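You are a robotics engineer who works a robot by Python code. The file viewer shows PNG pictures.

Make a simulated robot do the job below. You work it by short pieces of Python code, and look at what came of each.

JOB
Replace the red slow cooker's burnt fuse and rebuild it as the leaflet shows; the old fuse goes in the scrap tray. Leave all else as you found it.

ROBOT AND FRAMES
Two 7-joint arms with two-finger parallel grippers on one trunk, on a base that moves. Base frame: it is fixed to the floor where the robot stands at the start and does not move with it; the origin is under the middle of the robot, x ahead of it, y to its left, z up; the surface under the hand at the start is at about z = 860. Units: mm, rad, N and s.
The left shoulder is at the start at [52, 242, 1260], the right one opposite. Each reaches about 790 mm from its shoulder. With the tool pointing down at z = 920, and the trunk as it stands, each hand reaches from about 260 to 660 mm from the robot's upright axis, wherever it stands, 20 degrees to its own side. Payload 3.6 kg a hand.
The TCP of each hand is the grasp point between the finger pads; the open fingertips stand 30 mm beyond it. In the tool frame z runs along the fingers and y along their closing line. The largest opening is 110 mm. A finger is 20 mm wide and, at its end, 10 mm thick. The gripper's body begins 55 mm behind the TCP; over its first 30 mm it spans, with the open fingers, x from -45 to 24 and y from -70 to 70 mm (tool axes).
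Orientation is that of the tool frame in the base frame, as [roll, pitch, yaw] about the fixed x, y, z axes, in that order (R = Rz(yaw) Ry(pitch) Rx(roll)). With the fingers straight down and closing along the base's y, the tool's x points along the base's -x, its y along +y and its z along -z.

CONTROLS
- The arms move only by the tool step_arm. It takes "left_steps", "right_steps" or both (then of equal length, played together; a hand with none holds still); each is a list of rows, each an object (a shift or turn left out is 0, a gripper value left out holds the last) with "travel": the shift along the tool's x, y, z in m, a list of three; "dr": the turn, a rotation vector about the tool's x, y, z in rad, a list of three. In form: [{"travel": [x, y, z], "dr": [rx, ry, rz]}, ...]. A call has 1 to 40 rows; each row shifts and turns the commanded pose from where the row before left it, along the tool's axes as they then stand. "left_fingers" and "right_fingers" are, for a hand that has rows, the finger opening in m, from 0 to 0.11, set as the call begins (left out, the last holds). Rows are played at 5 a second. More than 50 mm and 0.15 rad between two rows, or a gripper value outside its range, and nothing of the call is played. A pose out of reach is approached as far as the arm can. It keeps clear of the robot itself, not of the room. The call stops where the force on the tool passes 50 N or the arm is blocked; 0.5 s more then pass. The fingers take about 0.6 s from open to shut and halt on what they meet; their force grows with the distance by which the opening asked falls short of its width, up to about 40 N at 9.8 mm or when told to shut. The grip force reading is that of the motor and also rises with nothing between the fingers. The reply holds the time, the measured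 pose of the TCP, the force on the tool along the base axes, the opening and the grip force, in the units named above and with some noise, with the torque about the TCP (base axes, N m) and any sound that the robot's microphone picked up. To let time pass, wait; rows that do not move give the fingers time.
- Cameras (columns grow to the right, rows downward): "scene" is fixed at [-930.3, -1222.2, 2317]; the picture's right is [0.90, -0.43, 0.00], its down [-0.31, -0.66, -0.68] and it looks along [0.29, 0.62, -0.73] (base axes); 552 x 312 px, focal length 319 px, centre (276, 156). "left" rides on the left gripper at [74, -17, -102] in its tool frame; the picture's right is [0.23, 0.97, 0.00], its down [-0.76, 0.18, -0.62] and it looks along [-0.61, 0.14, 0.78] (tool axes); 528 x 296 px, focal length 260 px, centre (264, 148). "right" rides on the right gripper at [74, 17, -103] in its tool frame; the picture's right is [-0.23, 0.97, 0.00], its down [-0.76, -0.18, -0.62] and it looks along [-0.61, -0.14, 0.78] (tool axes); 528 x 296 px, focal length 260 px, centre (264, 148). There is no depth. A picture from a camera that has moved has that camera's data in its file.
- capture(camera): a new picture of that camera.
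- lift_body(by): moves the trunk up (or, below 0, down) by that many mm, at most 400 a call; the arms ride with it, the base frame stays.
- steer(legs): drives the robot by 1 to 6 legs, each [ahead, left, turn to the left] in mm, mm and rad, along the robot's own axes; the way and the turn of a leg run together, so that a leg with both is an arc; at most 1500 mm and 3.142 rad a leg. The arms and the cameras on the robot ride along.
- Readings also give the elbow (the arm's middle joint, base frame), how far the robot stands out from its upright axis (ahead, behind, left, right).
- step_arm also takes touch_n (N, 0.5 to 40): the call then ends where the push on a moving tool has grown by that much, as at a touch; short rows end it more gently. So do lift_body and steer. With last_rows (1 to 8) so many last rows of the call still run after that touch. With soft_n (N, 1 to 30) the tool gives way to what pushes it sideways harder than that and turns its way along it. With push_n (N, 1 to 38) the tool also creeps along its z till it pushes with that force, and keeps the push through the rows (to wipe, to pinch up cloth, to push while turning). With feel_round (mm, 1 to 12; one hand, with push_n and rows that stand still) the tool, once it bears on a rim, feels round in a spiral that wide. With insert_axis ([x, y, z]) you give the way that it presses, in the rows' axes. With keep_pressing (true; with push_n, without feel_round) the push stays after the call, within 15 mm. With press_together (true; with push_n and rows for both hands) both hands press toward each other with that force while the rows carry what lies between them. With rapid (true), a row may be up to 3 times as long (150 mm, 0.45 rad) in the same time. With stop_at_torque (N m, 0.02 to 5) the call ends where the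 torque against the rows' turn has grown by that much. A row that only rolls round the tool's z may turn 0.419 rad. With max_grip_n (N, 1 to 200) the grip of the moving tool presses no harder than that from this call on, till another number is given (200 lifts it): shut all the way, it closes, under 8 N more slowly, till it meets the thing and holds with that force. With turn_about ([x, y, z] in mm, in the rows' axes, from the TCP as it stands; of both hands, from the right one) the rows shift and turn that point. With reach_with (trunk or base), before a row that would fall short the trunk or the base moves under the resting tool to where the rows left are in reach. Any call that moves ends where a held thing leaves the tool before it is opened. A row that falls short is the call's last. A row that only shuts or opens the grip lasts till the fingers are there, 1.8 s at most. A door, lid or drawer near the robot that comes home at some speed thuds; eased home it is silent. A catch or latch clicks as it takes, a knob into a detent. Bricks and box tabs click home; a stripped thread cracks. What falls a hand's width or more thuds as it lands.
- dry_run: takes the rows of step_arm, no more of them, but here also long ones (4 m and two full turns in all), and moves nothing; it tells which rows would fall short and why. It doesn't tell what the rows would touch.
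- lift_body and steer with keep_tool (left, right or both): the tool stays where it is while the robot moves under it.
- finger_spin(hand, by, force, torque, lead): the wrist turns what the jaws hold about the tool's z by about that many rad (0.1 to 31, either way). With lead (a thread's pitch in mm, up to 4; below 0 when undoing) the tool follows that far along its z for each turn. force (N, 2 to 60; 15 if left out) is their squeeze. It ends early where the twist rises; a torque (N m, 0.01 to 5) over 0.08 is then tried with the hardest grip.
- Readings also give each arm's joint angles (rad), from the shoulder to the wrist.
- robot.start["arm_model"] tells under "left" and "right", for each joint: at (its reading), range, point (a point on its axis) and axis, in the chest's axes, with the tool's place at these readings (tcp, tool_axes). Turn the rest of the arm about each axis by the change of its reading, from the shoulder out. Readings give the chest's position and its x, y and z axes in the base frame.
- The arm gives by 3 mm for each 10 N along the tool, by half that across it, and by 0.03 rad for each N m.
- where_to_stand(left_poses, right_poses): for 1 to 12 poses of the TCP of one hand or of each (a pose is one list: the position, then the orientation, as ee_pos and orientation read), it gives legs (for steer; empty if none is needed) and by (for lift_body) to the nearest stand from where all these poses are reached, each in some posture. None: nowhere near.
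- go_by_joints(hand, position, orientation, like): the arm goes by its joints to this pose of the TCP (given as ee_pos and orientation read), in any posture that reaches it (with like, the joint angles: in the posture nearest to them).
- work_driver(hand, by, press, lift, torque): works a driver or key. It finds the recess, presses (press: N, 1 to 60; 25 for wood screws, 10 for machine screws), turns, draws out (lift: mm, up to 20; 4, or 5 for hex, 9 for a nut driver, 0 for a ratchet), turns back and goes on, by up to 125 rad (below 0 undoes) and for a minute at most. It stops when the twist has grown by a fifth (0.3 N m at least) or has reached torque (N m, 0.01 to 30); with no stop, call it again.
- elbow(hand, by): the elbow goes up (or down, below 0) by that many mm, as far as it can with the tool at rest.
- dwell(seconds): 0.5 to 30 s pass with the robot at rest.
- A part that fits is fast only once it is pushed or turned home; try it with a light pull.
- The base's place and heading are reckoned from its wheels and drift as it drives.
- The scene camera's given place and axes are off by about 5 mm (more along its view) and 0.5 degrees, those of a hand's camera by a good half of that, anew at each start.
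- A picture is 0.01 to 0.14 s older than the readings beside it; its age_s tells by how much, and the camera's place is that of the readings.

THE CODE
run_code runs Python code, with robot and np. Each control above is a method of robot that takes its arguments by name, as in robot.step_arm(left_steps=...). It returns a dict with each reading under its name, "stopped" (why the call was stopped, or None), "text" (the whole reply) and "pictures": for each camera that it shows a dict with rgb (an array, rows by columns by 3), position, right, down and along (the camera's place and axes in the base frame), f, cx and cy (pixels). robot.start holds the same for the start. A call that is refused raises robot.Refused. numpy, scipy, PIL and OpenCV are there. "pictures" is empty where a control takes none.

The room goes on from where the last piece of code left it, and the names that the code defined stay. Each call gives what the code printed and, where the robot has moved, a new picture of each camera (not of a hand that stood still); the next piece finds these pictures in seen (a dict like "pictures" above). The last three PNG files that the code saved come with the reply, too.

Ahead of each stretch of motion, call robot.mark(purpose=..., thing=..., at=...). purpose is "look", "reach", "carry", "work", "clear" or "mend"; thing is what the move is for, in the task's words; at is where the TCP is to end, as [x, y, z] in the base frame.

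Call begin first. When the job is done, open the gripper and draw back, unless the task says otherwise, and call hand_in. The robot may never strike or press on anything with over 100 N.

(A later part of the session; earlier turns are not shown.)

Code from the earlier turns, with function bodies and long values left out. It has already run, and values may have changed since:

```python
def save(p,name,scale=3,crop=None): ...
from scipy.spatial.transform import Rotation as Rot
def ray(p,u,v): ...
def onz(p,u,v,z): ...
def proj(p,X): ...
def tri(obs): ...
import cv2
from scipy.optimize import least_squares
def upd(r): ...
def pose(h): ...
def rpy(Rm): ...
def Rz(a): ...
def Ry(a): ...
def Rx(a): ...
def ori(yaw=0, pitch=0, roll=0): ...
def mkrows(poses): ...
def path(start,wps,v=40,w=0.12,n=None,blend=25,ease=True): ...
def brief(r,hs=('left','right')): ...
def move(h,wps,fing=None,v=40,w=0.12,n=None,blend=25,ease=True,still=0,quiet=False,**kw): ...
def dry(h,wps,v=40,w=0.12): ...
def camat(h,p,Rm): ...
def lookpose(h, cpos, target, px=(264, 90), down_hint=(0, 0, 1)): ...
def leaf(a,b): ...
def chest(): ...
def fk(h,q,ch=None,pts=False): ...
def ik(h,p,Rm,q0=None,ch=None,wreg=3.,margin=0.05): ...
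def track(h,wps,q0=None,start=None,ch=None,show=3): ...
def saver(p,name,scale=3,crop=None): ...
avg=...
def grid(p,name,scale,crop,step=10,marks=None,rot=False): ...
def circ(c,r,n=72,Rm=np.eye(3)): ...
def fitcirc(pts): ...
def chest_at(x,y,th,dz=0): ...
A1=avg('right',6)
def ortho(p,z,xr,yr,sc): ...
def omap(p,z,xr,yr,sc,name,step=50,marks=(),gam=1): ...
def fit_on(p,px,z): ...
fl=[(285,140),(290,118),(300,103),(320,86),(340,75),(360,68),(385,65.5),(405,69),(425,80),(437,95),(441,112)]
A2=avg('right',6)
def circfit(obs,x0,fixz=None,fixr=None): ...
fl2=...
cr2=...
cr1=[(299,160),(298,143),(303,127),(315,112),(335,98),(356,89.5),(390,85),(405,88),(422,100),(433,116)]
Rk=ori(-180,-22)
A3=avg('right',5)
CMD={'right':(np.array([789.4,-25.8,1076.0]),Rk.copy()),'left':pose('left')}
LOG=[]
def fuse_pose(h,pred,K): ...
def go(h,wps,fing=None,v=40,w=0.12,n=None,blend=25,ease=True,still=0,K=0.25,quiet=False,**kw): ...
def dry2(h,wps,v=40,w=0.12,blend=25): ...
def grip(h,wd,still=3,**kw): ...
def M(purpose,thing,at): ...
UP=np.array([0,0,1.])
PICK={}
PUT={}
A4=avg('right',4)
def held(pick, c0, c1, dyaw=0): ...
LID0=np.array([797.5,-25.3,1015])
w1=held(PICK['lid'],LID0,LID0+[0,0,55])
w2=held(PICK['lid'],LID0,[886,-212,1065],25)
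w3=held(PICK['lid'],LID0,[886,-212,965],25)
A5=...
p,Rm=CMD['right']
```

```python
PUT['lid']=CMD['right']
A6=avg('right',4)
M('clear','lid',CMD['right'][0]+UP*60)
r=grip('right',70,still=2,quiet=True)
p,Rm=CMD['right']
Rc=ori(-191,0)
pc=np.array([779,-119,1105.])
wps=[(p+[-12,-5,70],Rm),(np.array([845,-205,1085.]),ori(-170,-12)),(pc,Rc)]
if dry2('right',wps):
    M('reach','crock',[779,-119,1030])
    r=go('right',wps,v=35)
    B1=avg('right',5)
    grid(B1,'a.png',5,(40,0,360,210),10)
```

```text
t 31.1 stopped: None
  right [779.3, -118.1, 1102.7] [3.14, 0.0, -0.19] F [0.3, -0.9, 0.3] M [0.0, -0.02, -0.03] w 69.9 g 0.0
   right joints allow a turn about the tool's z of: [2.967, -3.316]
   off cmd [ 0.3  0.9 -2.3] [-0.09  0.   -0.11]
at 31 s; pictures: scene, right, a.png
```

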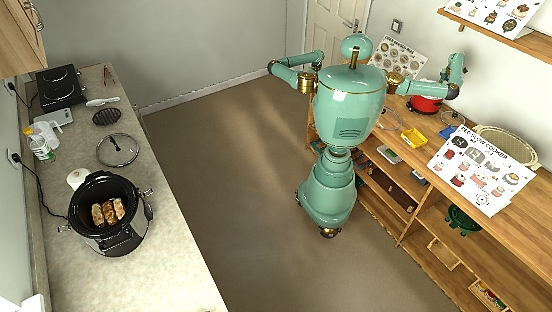

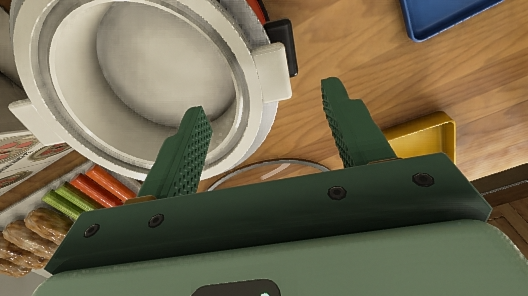

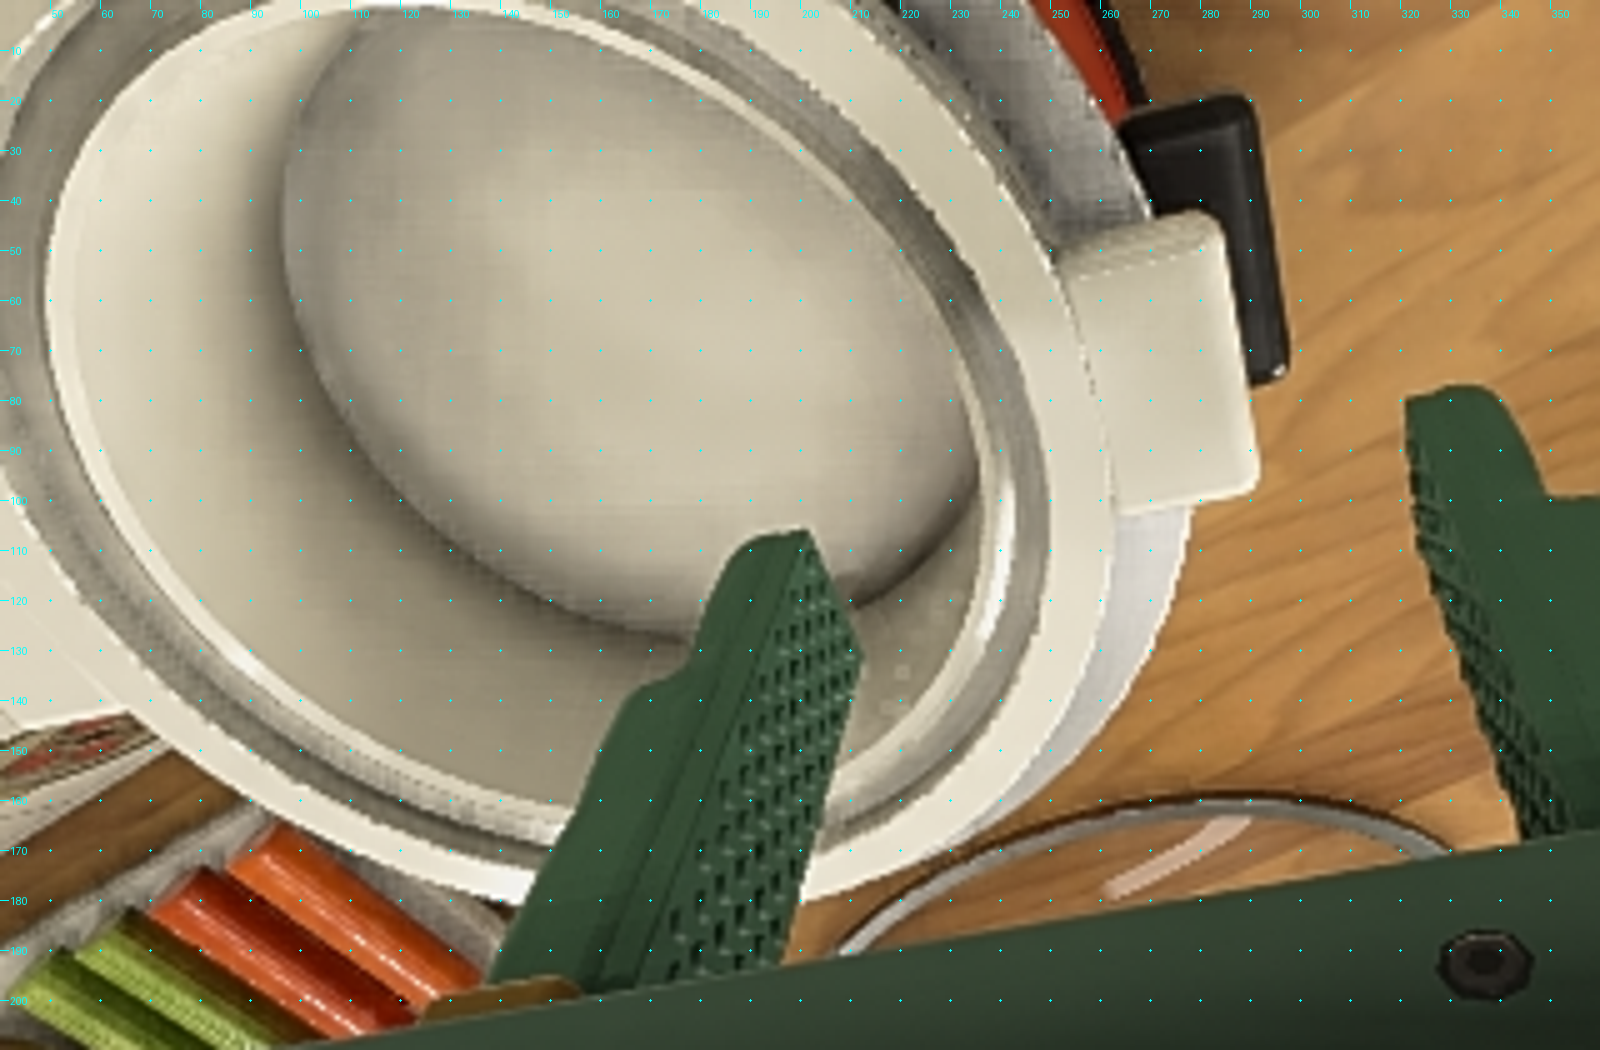

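```python
def orth(A):
    U,_,Vt=np.linalg.svd(A);return U@Vt
Cn=orth(np.array([[-0.23,0.97,0],[-0.76,-0.18,-0.62],[-0.61,-0.14,0.78]]).T);tn=np.array([74,17,-103.])
def toolof(pic):
    A=orth(np.c_[pic['right'],pic['down'],pic['along']]);Rm=A@Cn.T;return np.array(pic['position'])-Rm@tn,Rm
for nm,pic in(('A1',A1),('A2',A2),('A3',A3),('A4',A4),('A5',A5),('A6',A6),('B1',B1)):
    p,Rm=toolof(pic);print(nm,p,np.round(rpy(Rm),4)*1000)
for l in LOG: print(l[1][0],l[2][0])
grid(B1,'a.png',10,(230,10,310,120),5)
grid(A3,'b.png',10,(385,55,465,165),5)
grid(A1,'c.png',10,(255,110,335,185),5)
```

```text
A1 [ 603.32  -89.57 1189.34] [3140.1   49.3 2943.3]
A2 [ 787.04  -29.38 1148.82] [3140.4 -385.4   -4.6]
A3 [ 789.78  -25.67 1076.36] [-3135.3  -388.1     4. ]
A4 [ 790.11  -25.68 1076.12] [-3135.1  -386.1     5. ]
A5 [ 880.94 -216.26 1023.  ] [-3138.9  -384.7   441.2]
A6 [ 880.57 -215.15  914.48] [-3139.8  -388.2   440.6]
B1 [ 778.49 -117.88 1102.92] [3141.    -0.9 -189. ]
[ 789.4  -25.8 1076. ] [ 790.9  -24.8 1076.6]
[ 878.87 -215.88 1026.  ] [ 881.4 -214.8 1023.7]
[ 879.5  -215.61  943.42] [ 881.5 -214.5  946.2]
[ 880.   -215.33  904.12] [ 879.7 -215.4  916.6]
[ 879.7 -215.4  916.6] [ 879.8 -215.9  916.6]
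[ 779. -119. 1105.] [ 779.3 -118.1 1102.7]
at 31 s; pictures: a.png, b.png, c.png
```

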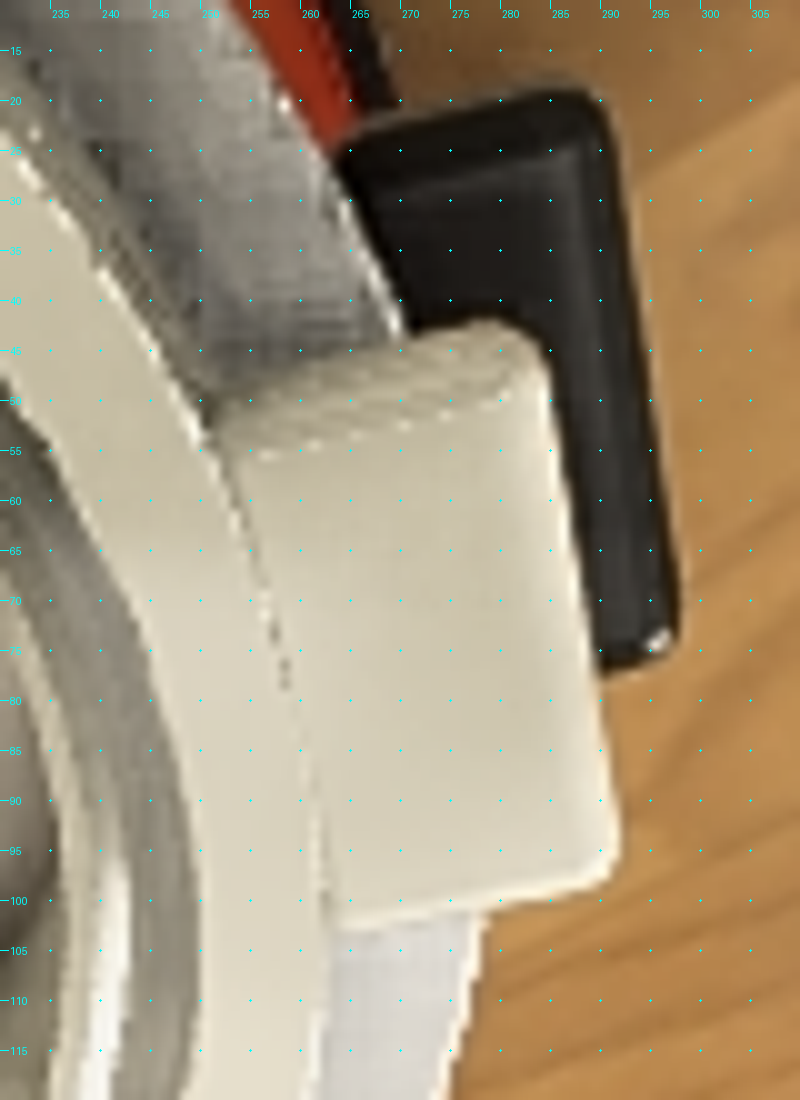

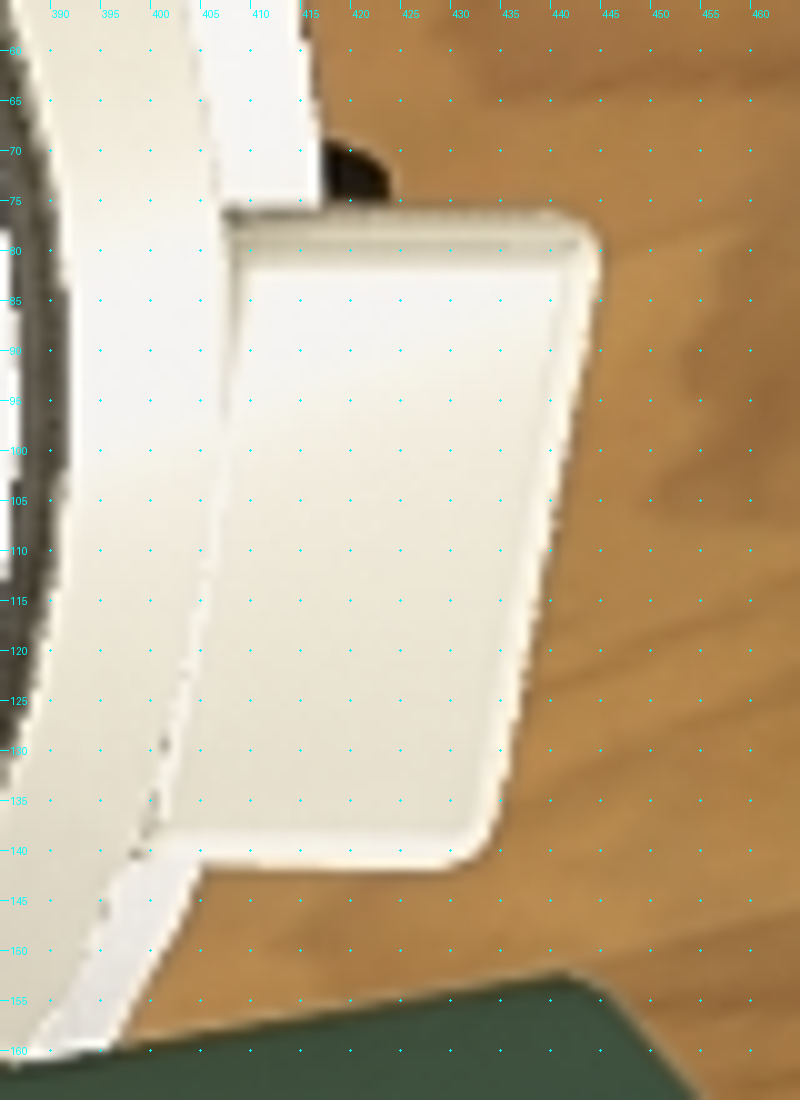

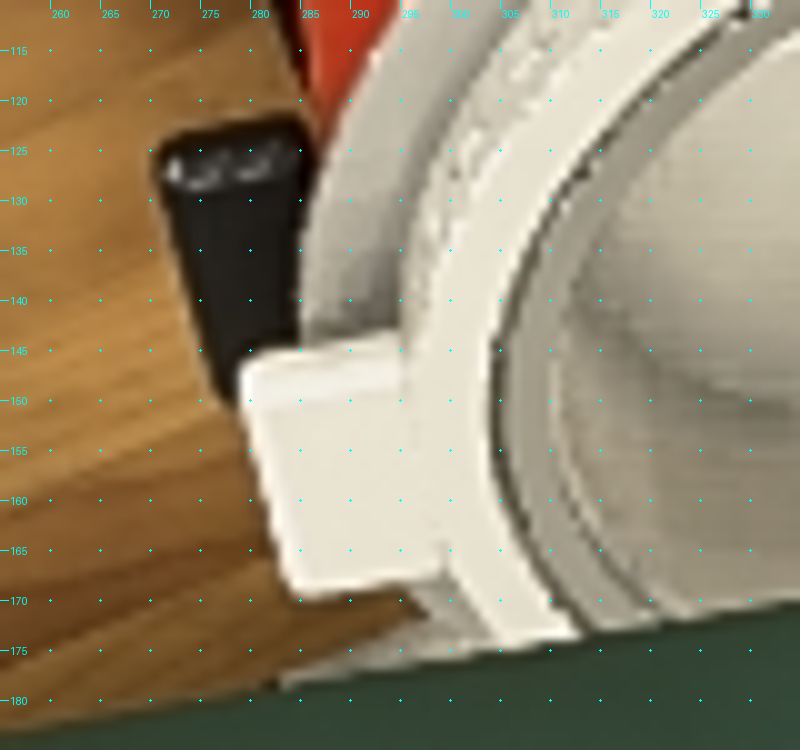

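```python
def woodmask(rgb):
    hsv=cv2.cvtColor(np.asarray(rgb).astype(np.uint8),cv2.COLOR_RGB2HSV)
    m=((hsv[...,0]>=9)&(hsv[...,0]<=21)&(hsv[...,1]>95)&(hsv[...,1]<205)&(hsv[...,2]>60)).astype(np.uint8)
    return cv2.erode(m,np.ones((7,7),np.uint8),borderValue=0)
def woodmatch(Pa,Pb,xr=(400,1000),yr=(-480,230),sc=1.5,half=20,rad=9,z=860,thr=0.8):
    out=[];ims=[];ms=[]
    for P in(Pa,Pb):
        g=np.log(ortho(P,z,xr,yr,sc).astype(np.float32).mean(2)+5)
        Q=dict(P);Q['rgb']=np.repeat((woodmask(P['rgb'])*255)[...,None],3,2)
        m=(ortho(Q,z,xr,yr,sc)[...,0]>250).astype(np.float32)
        lo=cv2.GaussianBlur(g*m,(0,0),7*sc)/(cv2.GaussianBlur(m,(0,0),7*sc)+1e-6)
        ims.append(cv2.GaussianBlur((g-lo)*m,(0,0),1.2*sc).astype(np.float32));ms.append(m)
    H=int(half*sc);Rr=int(rad*sc)
    for i in range(H+Rr,ims[0].shape[0]-H-Rr,H):
        for j in range(H+Rr,ims[0].shape[1]-H-Rr,H):
            if ms[0][i-H:i+H,j-H:j+H].min()<1 or ms[1][i-H-3:i+H+3,j-H-3:j+H+3].min()<1: continue
            c=cv2.matchTemplate(ims[1][i-H-Rr:i+H+Rr,j-H-Rr:j+H+Rr],ims[0][i-H:i+H,j-H:j+H],cv2.TM_CCOEFF_NORMED)
            a,b=np.unravel_index(c.argmax(),c.shape)
            if c.max()<thr or min(a,b)<1 or max(a,b)>2*Rr-1: continue
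            gx=np.array([(c[a+1,b]-c[a-1,b])/2,(c[a,b+1]-c[a,b-1])/2])
            hxy=(c[a+1,b+1]+c[a-1,b-1]-c[a+1,b-1]-c[a-1,b+1])/4
            Hs=-np.array([[c[a+1,b]+c[a-1,b]-2*c[a,b],hxy],[hxy,c[a,b+1]+c[a,b-1]-2*c[a,b]]])
            ev,U=np.linalg.eigh(Hs)
            if ev[0]<=1e-4: continue
            d=np.array([a-Rr,b-Rr])+np.linalg.solve(Hs,gx)
            Xa=np.array([xr[1]-(i-.5)/sc,yr[1]-(j-.5)/sc,z]);Xb=Xa-np.r_[d/sc,0]
            W=U@np.diag(np.sqrt(ev/ev[1]))@U.T
            out.append((proj(Pa,Xa),proj(Pb,Xb),W,Xa,Xb-Xa,c.max()))
    return out
PICS=dict(A1=A1,A2=A2,A3=A3,A5=A5,A6=A6,B1=B1)
WM={}
import itertools
for a,b in itertools.combinations(PICS,2):
    m=woodmatch(PICS[a],PICS[b])
    if m:
        WM[a,b]=m;print(a,b,len(m),np.median([k[4] for k in m],0),np.std([k[4] for k in m],0))
```

```text
A1 A2 6 [-1.17  3.71  0.  ] [0.3 1.1 0. ]
A1 A3 1 [-0.93  4.31  0.  ] [0. 0. 0.]
A1 A5 1 [-2.25 -0.15  0.  ] [0. 0. 0.]
A1 A6 2 [0.28 4.57 0.  ] [0.19 1.08 0.  ]
A1 B1 37 [-3.22  5.21  0.  ] [0.09 0.35 0.  ]
A2 A3 1 [0.23 0.79 0.  ] [0. 0. 0.]
A2 B1 2 [-2.58  0.61  0.  ] [0.   0.39 0.  ]
at 31 s; pictures: none, as the robot has not moved
```

```python
def corr(pic,d,e=None):
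    A=orth(np.c_[pic['right'],pic['down'],pic['along']]);q=dict(pic)
    pos=np.array(pic['position'])+A@d[:3];A=A@Rot.from_rotvec(d[3:6]).as_matrix()
    if e is not None: pos=pos+e[:3];A=Rot.from_rotvec(e[3:6]).as_matrix()@A
    q.update(position=pos,right=A[:,0],down=A[:,1],along=A[:,2]);return q
FING=[(110,[(357.2,72),(357.8,102.7),(170.8,112.2),(184,138)]),(60,[(311.3,82),(312.8,110),(209.6,103.8),(220.2,130.5)]),(70,[(320.8,80),(322.2,108),(201.6,105.7),(212.5,131.5)])]
CIR={'flange':{'A1':fl,'A2':fl2,'A3':[(417,75),(414.7,58),(405,142),(397,159)],'B1':[(262.5,26),(270,43),(278.5,102),(274,120),(268,135),(252,157),(230,170)]},
     'crock':{'A1':cr1,'A2':cr2,'A3':[(403.5,58),(407,75),(395.5,146),(388,160)],'B1':[(206,0),(225,17),(240,37),(250,53),(263,104),(261,120),(252,145),(232,168),(201,180),(140,180),(100,165),(66,143),(42,100)]},
     'lip':{'A1':[(311,171),(303.7,152),(307.5,134),(319,118),(340,103.5),(357,97)],'B1':[(235,56),(245,75),(250,102),(246,128),(232,152),(205,168),(152,171),(110,163),(80,143),(50,110),(180,3),(210,23)],'A3':[(392,92),(388,60),(386,132)]}}
PTS=[{'A1':(279.2,148.5),'A3':(433.5,141.5),'B1':(291.8,98)},{'A1':(283.6,170),'A3':(445,79),'B1':(283.8,47)}]
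def bundle(PICS,WM,CIR,PTS,verbose=True):
    names=list(PICS);cn=list(CIR)
    c0={'flange':[1004,105],'crock':[1023,91],'lip':[1023,81]}
    x0=np.r_[np.zeros(6),860,0,30,10,797,-25,np.concatenate([c0[c] for c in cn]),np.concatenate([tri([(PICS[k],*v) for k,v in pt.items()])[0] for pt in PTS]),np.zeros(6*len(names))]
    i1=12+2*len(cn);i2=i1+3*len(PTS)
    def f(x,parts=False):
        d=x[:6];P={n:corr(PICS[n],d,x[i2+6*i:i2+6*i+6]) for i,n in enumerate(names)};E={}
        E['prior']=np.r_[d[:3]/2.5,d[3:]/0.005,(x[6]-860)/2,x[7]/0.8,(x[8]-30)/0.8,(x[9]-10)/0.6]
        E['pose']=(x[i2:].reshape(-1,6)/[.5,.5,.5,.0015,.0015,.0015]).ravel()
        e=[]
        for (a,b),m in WM.items():
            for ua,ub,W,*_ in m: e+=list(W@(onz(P[a],*ua,x[6])-onz(P[b],*ub,x[6]))[:2]/0.4)
        E['wood']=np.array(e);e=[]
        for i,c in enumerate(cn):
            for n,px in CIR[c].items():
                for u,v in px: e.append((np.linalg.norm(onz(P[n],u,v,x[12+2*i])[:2]-x[10:12])-x[13+2*i])/0.9)
        E['circ']=np.array(e);e=[]
        for i,pt in enumerate(PTS):
            for n,uv in pt.items(): e+=list((proj(P[n],x[i1+3*i:i1+3*i+3])-uv)/1.2)
        E['pts']=np.array(e);e=[]
        cm=corr(dict(position=tn,right=Cn[:,0],down=Cn[:,1],along=Cn[:,2],f=260.4,cx=264,cy=148),d)
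        for wd,px in FING:
            for (sx,sy),uv in zip(((1,1),(-1,1),(1,-1),(-1,-1)),px): e+=list((proj(cm,[sx*x[9],sy*(wd/2-x[7]),x[8]])-uv)/0.8)
        E['fing']=np.array(e)
        return E if parts else np.concatenate(list(E.values()))
    s=least_squares(f,x0,loss='soft_l1',x_scale='jac');x=s.x
    sd=np.sqrt(np.diag(np.linalg.inv(s.jac.T@s.jac)))
    print('d',x[:3],np.degrees(x[3:6]),'sd',sd[:3],np.degrees(sd[3:6]));print(x[6:i2]);print({k:round(float(np.sqrt(np.mean(v**2))),2) for k,v in f(x,True).items()})
    return x
X=bundle(PICS,WM,CIR,PTS);DC=X[:6]
```

```text
d [ 1.08  1.37 -5.4 ] [ 0.17 -0.05  0.05] sd [0.33 0.65 1.52] [0.11 0.1  0.12]
[ 859.98   -0.35   29.78    9.62  796.82  -25.38 1007.49  106.06 1026.26   91.76 1025.79   81.55  752.69 -131.73 1024.58  792.67 -140.12 1025.03]
{'prior': 0.79, 'pose': 0.58, 'wood': 0.58, 'circ': 1.64, 'pts': 0.34, 'fing': 0.83}
at 31 s; pictures: none, as the robot has not moved
```

```python
def shot(h='right',n=5):
    q=avg(h,n);raw=q
    if h=='right': q=corr(q,DC)
    q['raw']=raw;q['cmd']=CMD[h];return q
cA1,cA2,cA3,cB1=[corr(p,DC) for p in(A1,A2,A3,B1)]
AX=np.array([796.8,-25.4])
print('floor',circfit([(cB1,[(96.5,45),(100,22),(112,3),(105,82),(125,108),(150,123),(176,128),(212,121),(235,97)]),(cA2,[(216,88),(220,68),(240,42),(275,28),(305,37),(326,62),(331,86),(322,118),(300,139),(272,145),(240,133),(222,112)])],[797,-25,950,70]))
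inn=[(236,100),(234,82),(227,64),(210,41),(190,25),(160,8),(233,122),(225,142),(208,156),(155,162),(120,154),(90,130),(68,103),(56,70)]
print('ledge inner',circfit([(cB1,inn)],[797,-25,1015,73]))
out=[(49,58),(52,40),(62,22),(80,8),(52,82),(62,105),(85,133),(120,161),(150,169)]
print('ledge outer',circfit([(cB1,out)],[797,-25,1015,73]))
for z in(1010,1015,1020): print(z,fit_on(cB1,inn,z)[:2],fit_on(cB1,out,z)[:2])
omap(cB1,860,(450,800),(-150,330),3,'a.png',marks=[circ([642,122,860],75)])
```

```text
floor (array([797.2 , -27.56, 969.99]), np.float64(66.03), 0.9)
ledge inner (array([ 849.55, -150.31, 1211.08]), np.float64(0.0), 0.0)
ledge outer (array([ 849.55, -150.31, 1211.08]), np.float64(0.0), 0.0)
1010 (array([791.99, -18.97]), np.float64(73.86763768807195)) (array([787.19, -19.56]), np.float64(81.9616618789593))
1015 (array([793.42, -22.24]), np.float64(72.03087368938583)) (array([788.74, -22.81]), np.float64(79.92363501664116))
1020 (array([794.85, -25.5 ]), np.float64(70.19410969069693)) (array([790.29, -26.06]), np.float64(77.88560815812684))
at 31 s; pictures: a.png
```

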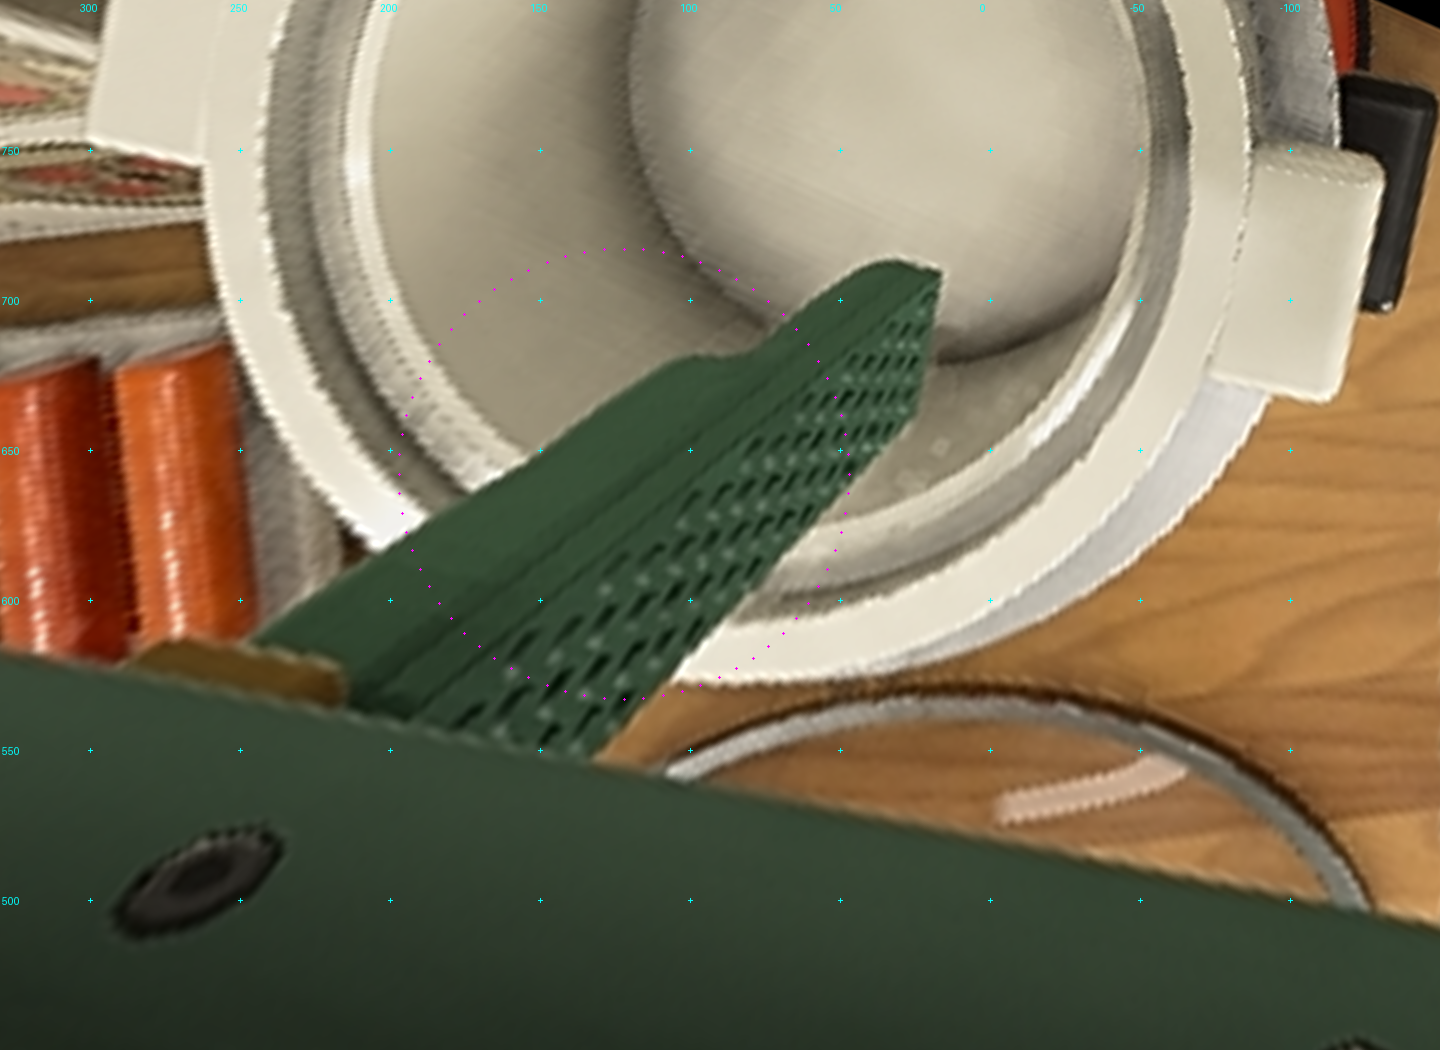

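```python
YAW0=-12.0
def radial(r,ang,z): return np.r_[AX+r*np.array([np.cos(np.radians(ang)),np.sin(np.radians(ang))]),z]
Rc=ori(-180+YAW0,0);pc=radial(91.4,-90+YAW0,1027)
M('reach','crock',pc)
r=go('right',[(pc,Rc)],v=22)
r=grip('right',0,still=1,max_grip_n=200)
PICK['crock']=CMD['right']
B2=shot()
M('carry','crock',pc+UP*100)
r=go('right',[(pc+UP*22,Rc)],v=7,K=0,still=2)
B3=shot()
save(B2,'a.png',2);save(B3,'b.png',2)
```

```text
t 32.7 stopped: None
  right [777.0, -114.9, 1024.6] [3.138, 0.0, -0.206] F [0.2, 0.4, -0.4] M [0.0, 0.02, 0.01] w 69.9 g 0.0
   right joints allow a turn about the tool's z of: [2.793, -3.491]
   off cmd [-0.8 -0.1 -2.4] [-0.21  0.   -0.2 ]
t 33.7 stopped: None
  right [778.2, -115.7, 1024.7] [-3.138, -0.002, -0.206] F [-1.6, -0.8, 0.0] M [0.12, -0.04, -0.04] w 45.6 g 39.9
   right joints allow a turn about the tool's z of: [2.793, -3.491]
   off cmd [ 0.6  -0.87 -1.7 ] [ 0.26  0.11 -0.15]
t 35.6 stopped: None
  right [781.1, -114.4, 1048.1] [3.133, -0.001, -0.207] F [-0.6, 0.5, -8.0] M [-0.75, 0.16, -0.03] w 44.8 g 37.1
   right joints allow a turn about the tool's z of: [2.967, -3.491]
   off cmd [ 3.3  0.4 -0.9] [-0.49  0.06 -0.14]
at 36 s; pictures: scene, right, a.png, b.png
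```

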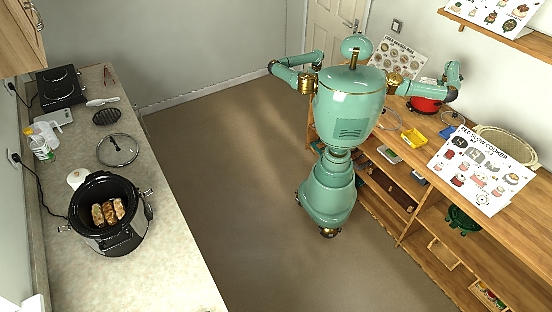

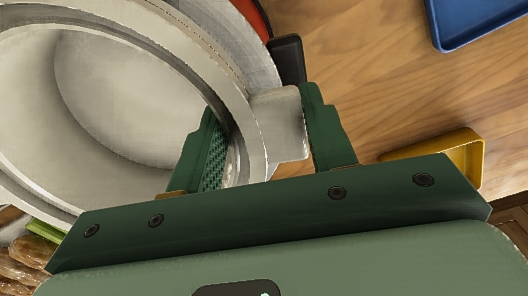

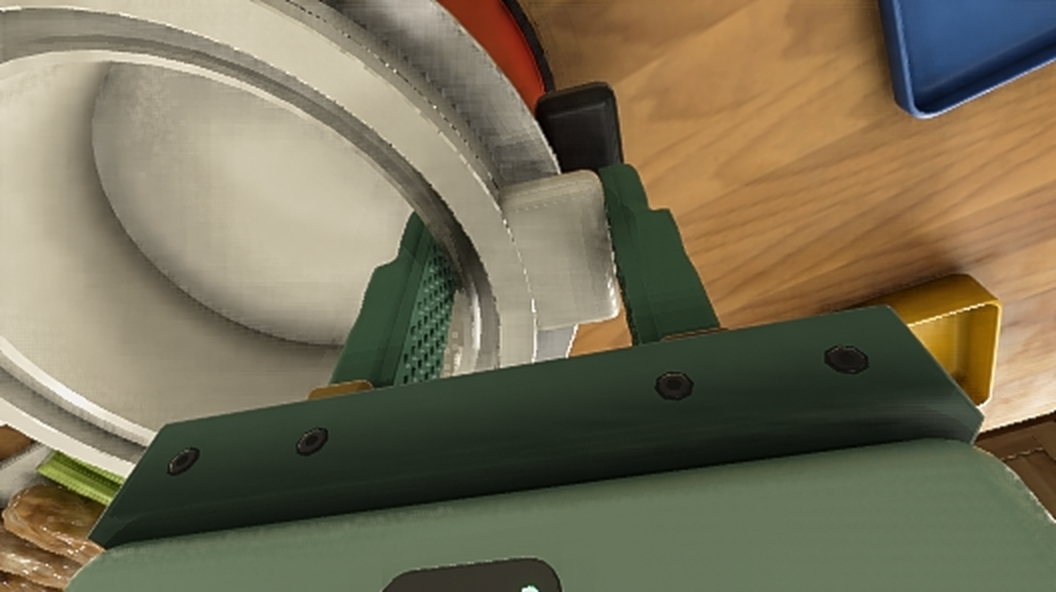

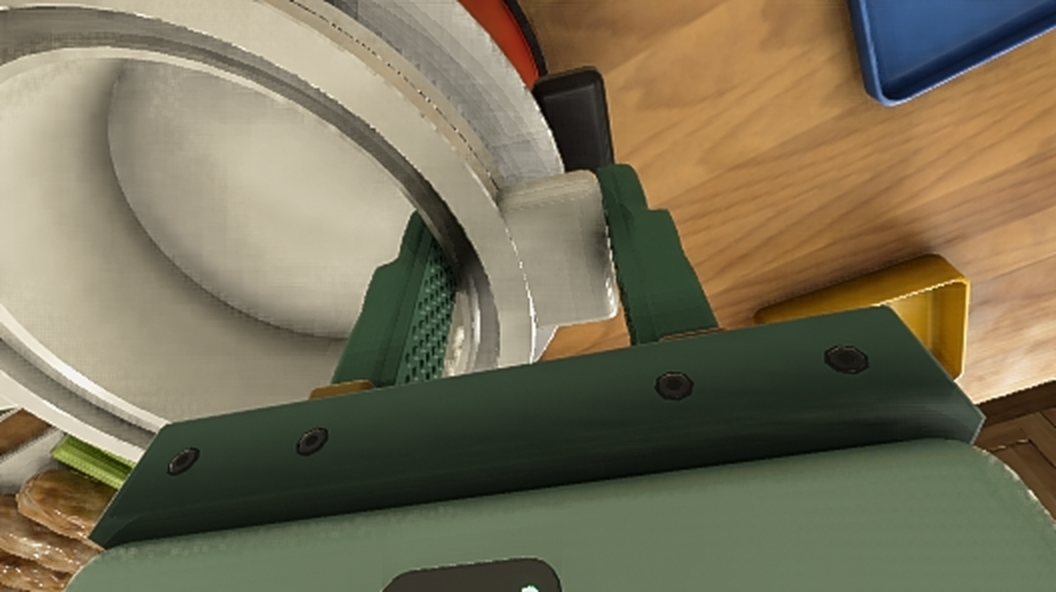

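```python
CR0=np.r_[AX,958.]
S2c=np.array([640,124.])
w1=held(PICK['crock'],CR0,CR0+UP*88)
w2=held(PICK['crock'],CR0,np.r_[S2c,1046],-30)
w3=held(PICK['crock'],CR0,np.r_[S2c,895],-30)
print(w3[0])
track('right',[w1,w2,w3],show=4)
if dry2('right',[w1,w2,w3,held(PICK['crock'],CR0,np.r_[S2c,855],-30)]):
    M('carry','crock',w3[0]-UP*35)
    r=go('right',[w1,w2,w3],v=22,w=0.08,blend=18,K=0)
    B4=shot();save(B4,'a.png',2)
```

```text
[578.66  56.16 963.4 ]
0 [ 781.1 -114.4 1048.1] [ 1.88  1.89 -1.76  1.56 -2.28  1.95  0.39] 0.0 0.0 elbow [ 563.38 -303.29 1234.56]
4 [ 730.78  -74.59 1114.4 ] [ 1.86  1.88 -1.55  1.79 -2.39  2.24  0.57] 0.0 0.0 elbow [ 564.22 -302.9  1242.65]
8 [ 618.     22.34 1114.4 ] [ 1.99  1.72 -1.69  2.15 -2.28  2.21  1.42] 0.0 0.0 elbow [ 591.54 -259.71 1245.61]
12 [ 578.66   56.16 1008.01] [ 1.83  1.6  -1.94  2.22 -2.21  1.69  1.99] 0.0 0.0 elbow [ 606.07 -227.62 1247.46]
14 [578.66  56.16 963.4 ] [ 1.75  1.56 -2.02  2.17 -2.22  1.51  2.08] 0.0 0.0 elbow [ 610.   -216.61 1244.76]
t 40.8 stopped: None
  right [578.7, 53.2, 962.8] [3.138, 0.012, -0.733] F [-0.4, 0.0, -9.5] M [-0.59, 0.52, 0.04] w 44.9 g 37.5
   right joints allow a turn about the tool's z of: [0.873, -5.061]
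   off cmd [ 0.04 -2.96 -0.6 ] [-0.15 -0.69  0.05]
at 41 s; pictures: scene, right, a.png
```

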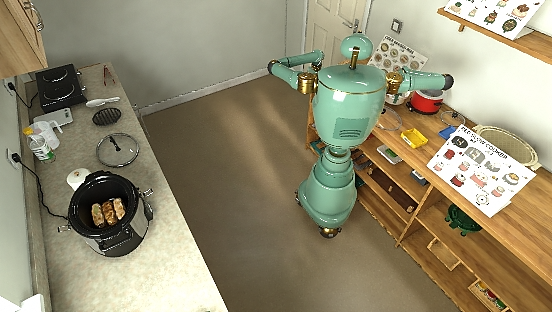

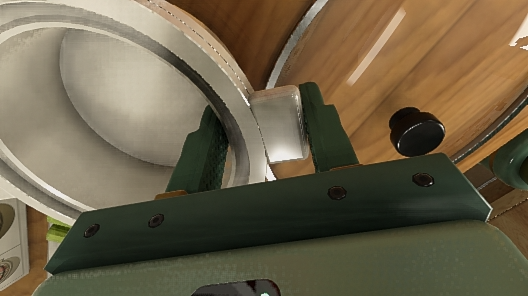

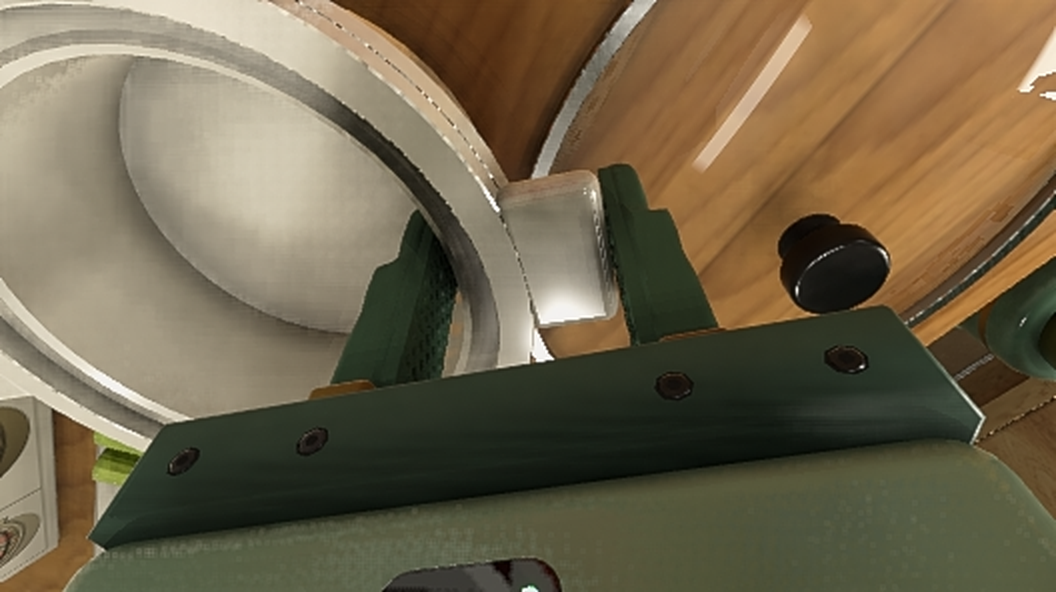

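```python
def toolcam():
    return corr(dict(position=tn,right=Cn[:,0],down=Cn[:,1],along=Cn[:,2],f=260.4,cx=264,cy=148),DC)
TC=toolcam()
def inhand(pic):
    q=dict(TC);q['rgb']=pic['rgb'];return q
pp,RR=toolof(B2['raw'])
def totool(X): return (np.array(X)-pp)@RR
floor=totool(circ([797,-26.5,970],66,180));lip=totool(circ([796.8,-25.4,1025.8],81.5,180))
piv=np.array([0,-22,5.])
def rot_in(X,a): return (X-piv)@Rx(a).T+piv
for a in(0,-2,-4,-6,-8):
    q=np.array([proj(TC,x) for x in rot_in(floor,a)]);print(a,q[q[:,0].argmin()],q[q[:,1].argmax()])
grid(inhand(B2),'a.png',4,(0,0,330,230),20,marks=[floor,lip])
grid(inhand(B4),'b.png',4,(0,0,330,230),20,marks=[rot_in(floor,-5),rot_in(lip,-5)])
```

```text
0 [37.45 70.83] [163.44 178.09]
-2 [44.05 67.8 ] [168.83 175.45]
-4 [50.53 64.85] [174.14 172.95]
-6 [56.92 62.  ] [179.36 170.58]
-8 [63.21 59.23] [182.18 168.34]
at 41 s; pictures: a.png, b.png
```

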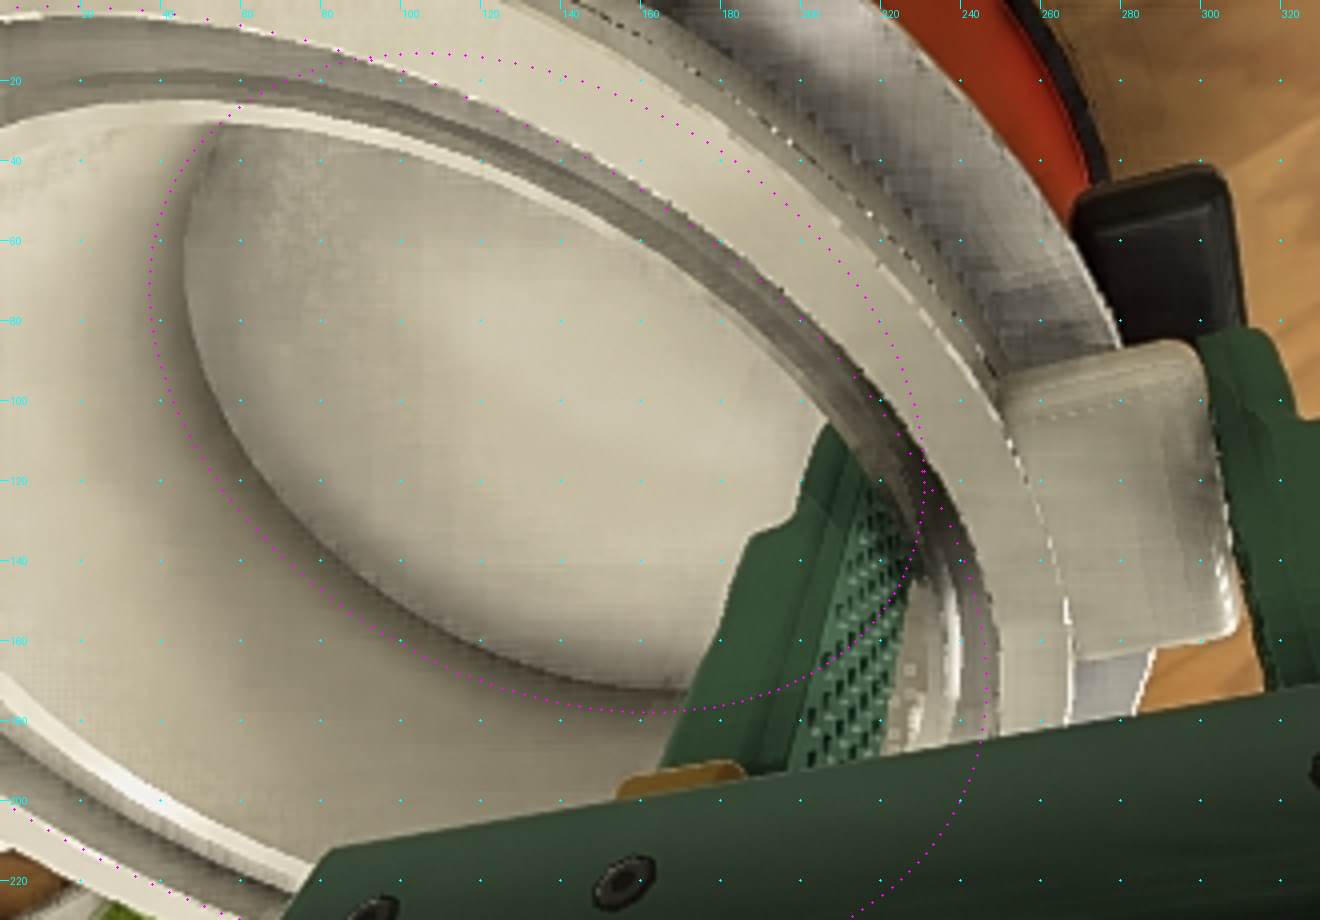

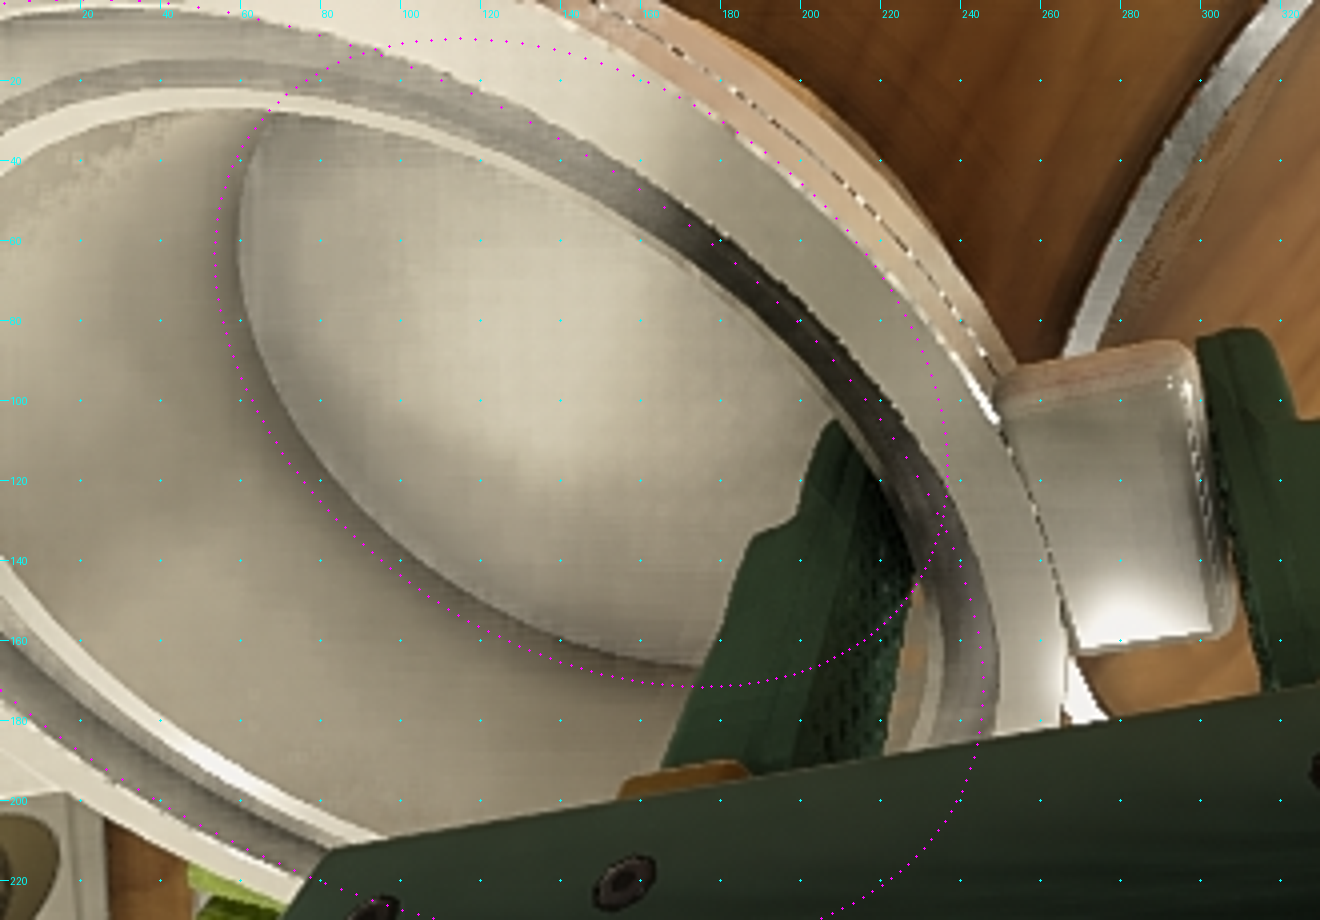

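```python
p,Rm=CMD['right']
r=go('right',[(p-UP*14,Rm@Rx(5))],v=8,w=0.04,K=0,quiet=True)
p,Rm=CMD['right']
r=go('right',[(p-UP*36,Rm)],v=3,ease=False,touch_n=6,K=0)
B5=shot();save(B5,'a.png',2)
```

```text
t 44.8 stopped: stopped in row 8 (right hand): the force on the tool changed by as much as was asked; the commanded pose now lies on the row's line, as far along as the tool got
  right [578.6, 55.2, 934.9] [-3.057, -0.001, -0.734] F [0.5, -0.4, -6.1] M [-0.54, 0.51, -0.06] w 44.9 g 37.5
   right joints allow a turn about the tool's z of: [0.698, -5.236] | stopped in row 8 (right hand): the force on the tool changed by as much as was asked; the commanded pose now lies on the row's line, as far along as the tool got
   off cmd [-0.06 -0.96 21.5 ] [-0.1   0.07  0.1 ]
at 45 s; pictures: scene, right, a.png
```

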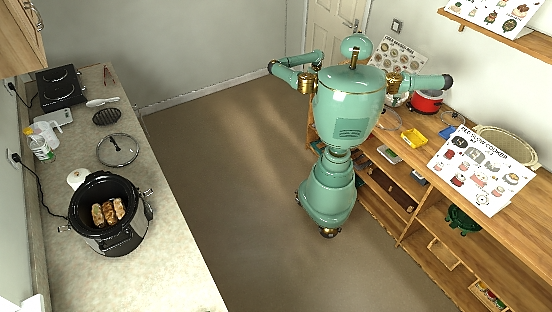

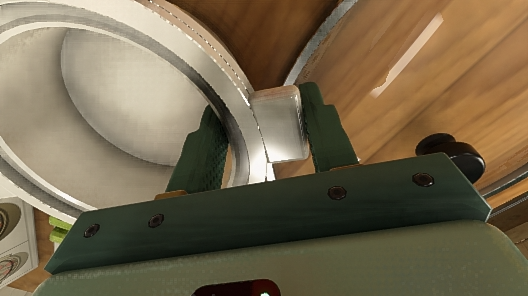

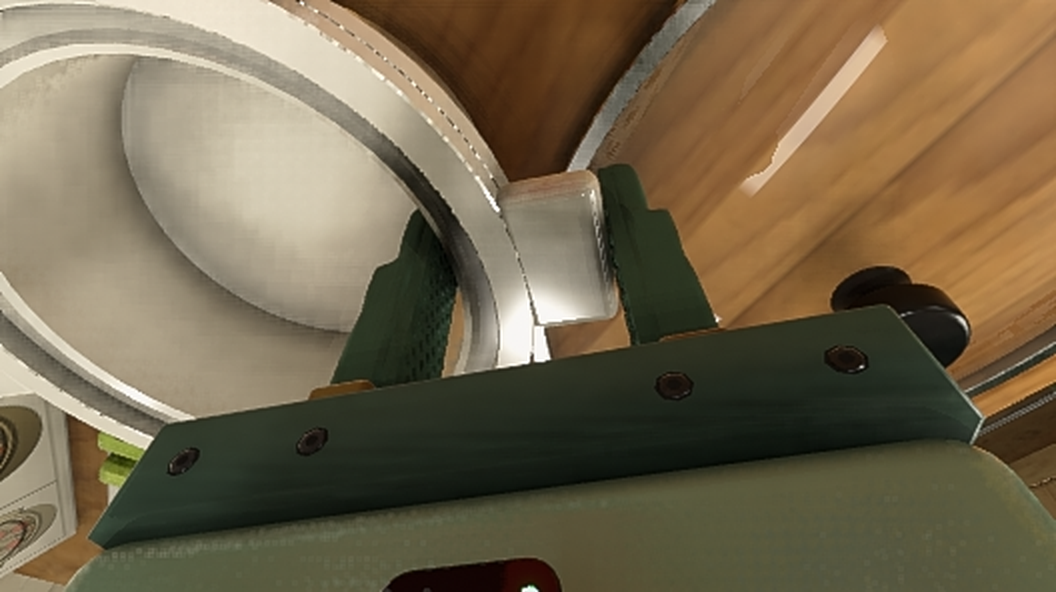

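```python
p,Rm=CMD['right']
r=go('right',[(p-UP*2.2,Rm@Rx(-0.6))],v=1.2,ease=False,still=2,K=0)
```

```text
t 45.7 stopped: None
  right [578.9, 55.4, 934.8] [-3.055, -0.002, -0.734] F [0.4, 0.6, 1.7] M [-0.39, 0.31, -0.04] w 44.9 g 37.1
   right joints allow a turn about the tool's z of: [0.698, -5.236]
   off cmd [0.3 0.2 2.1] [ 0.71  0.06 -0.  ]
at 46 s; pictures: scene
```

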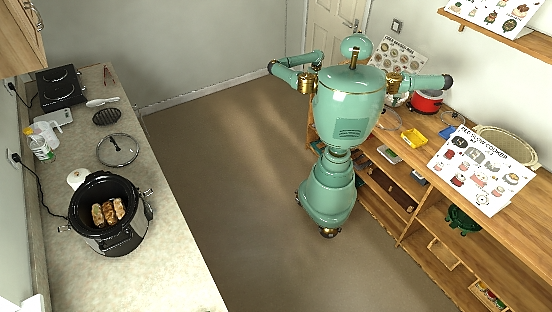

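```python
PUT['crock']=(CMD['right'][0]+UP*1.5,CMD['right'][1])
M('clear','crock',CMD['right'][0]+UP*70)
r=grip('right',66,still=3)
B6=shot()
p,Rm=CMD['right']
Rn=ori(-180+YAW0,0);pn=np.array([805,-22,1075.])
cm=camat('right',pn,Rn);print([proj(cm,radial(38,a+YAW0,950)) for a in(0,120,240)])
wps=[(p+UP*60,Rm),(np.array([640,40,1075.]),ori(-212,0)),(pn,Rn)]
if dry2('right',wps):
    M('reach','brass nuts',pn)
    r=go('right',wps,v=35)
    C1=shot(n=8)
    grid(C1,'a.png',6,(150,0,390,190),10)
    save(B6,'b.png',2)
```

```text
t 47.9 stopped: None
  right [578.1, 55.4, 934.4] [-3.064, -0.004, -0.735] F [0.0, -0.4, -0.1] M [0.02, -0.01, 0.02] w 65.7 g 0.1
   right joints allow a turn about the tool's z of: [0.698, -5.236]
   off cmd [-0.5  0.2  1.7] [0.2  0.18 0.04]
[array([262.83,  10.89]), array([242.69,  85.62]), array([313.05,  70.15])]
t 50.8 stopped: None
  right [804.9, -20.3, 1072.8] [3.14, -0.002, -0.209] F [-0.3, -0.1, -0.3] M [-0.01, 0.0, -0.01] w 65.7 g 0.1
   right joints allow a turn about the tool's z of: [2.443, -3.491]
   off cmd [-0.1  1.7 -2.2] [-0.09  0.11 -0.03]
at 51 s; pictures: scene, right, a.png, b.png
```

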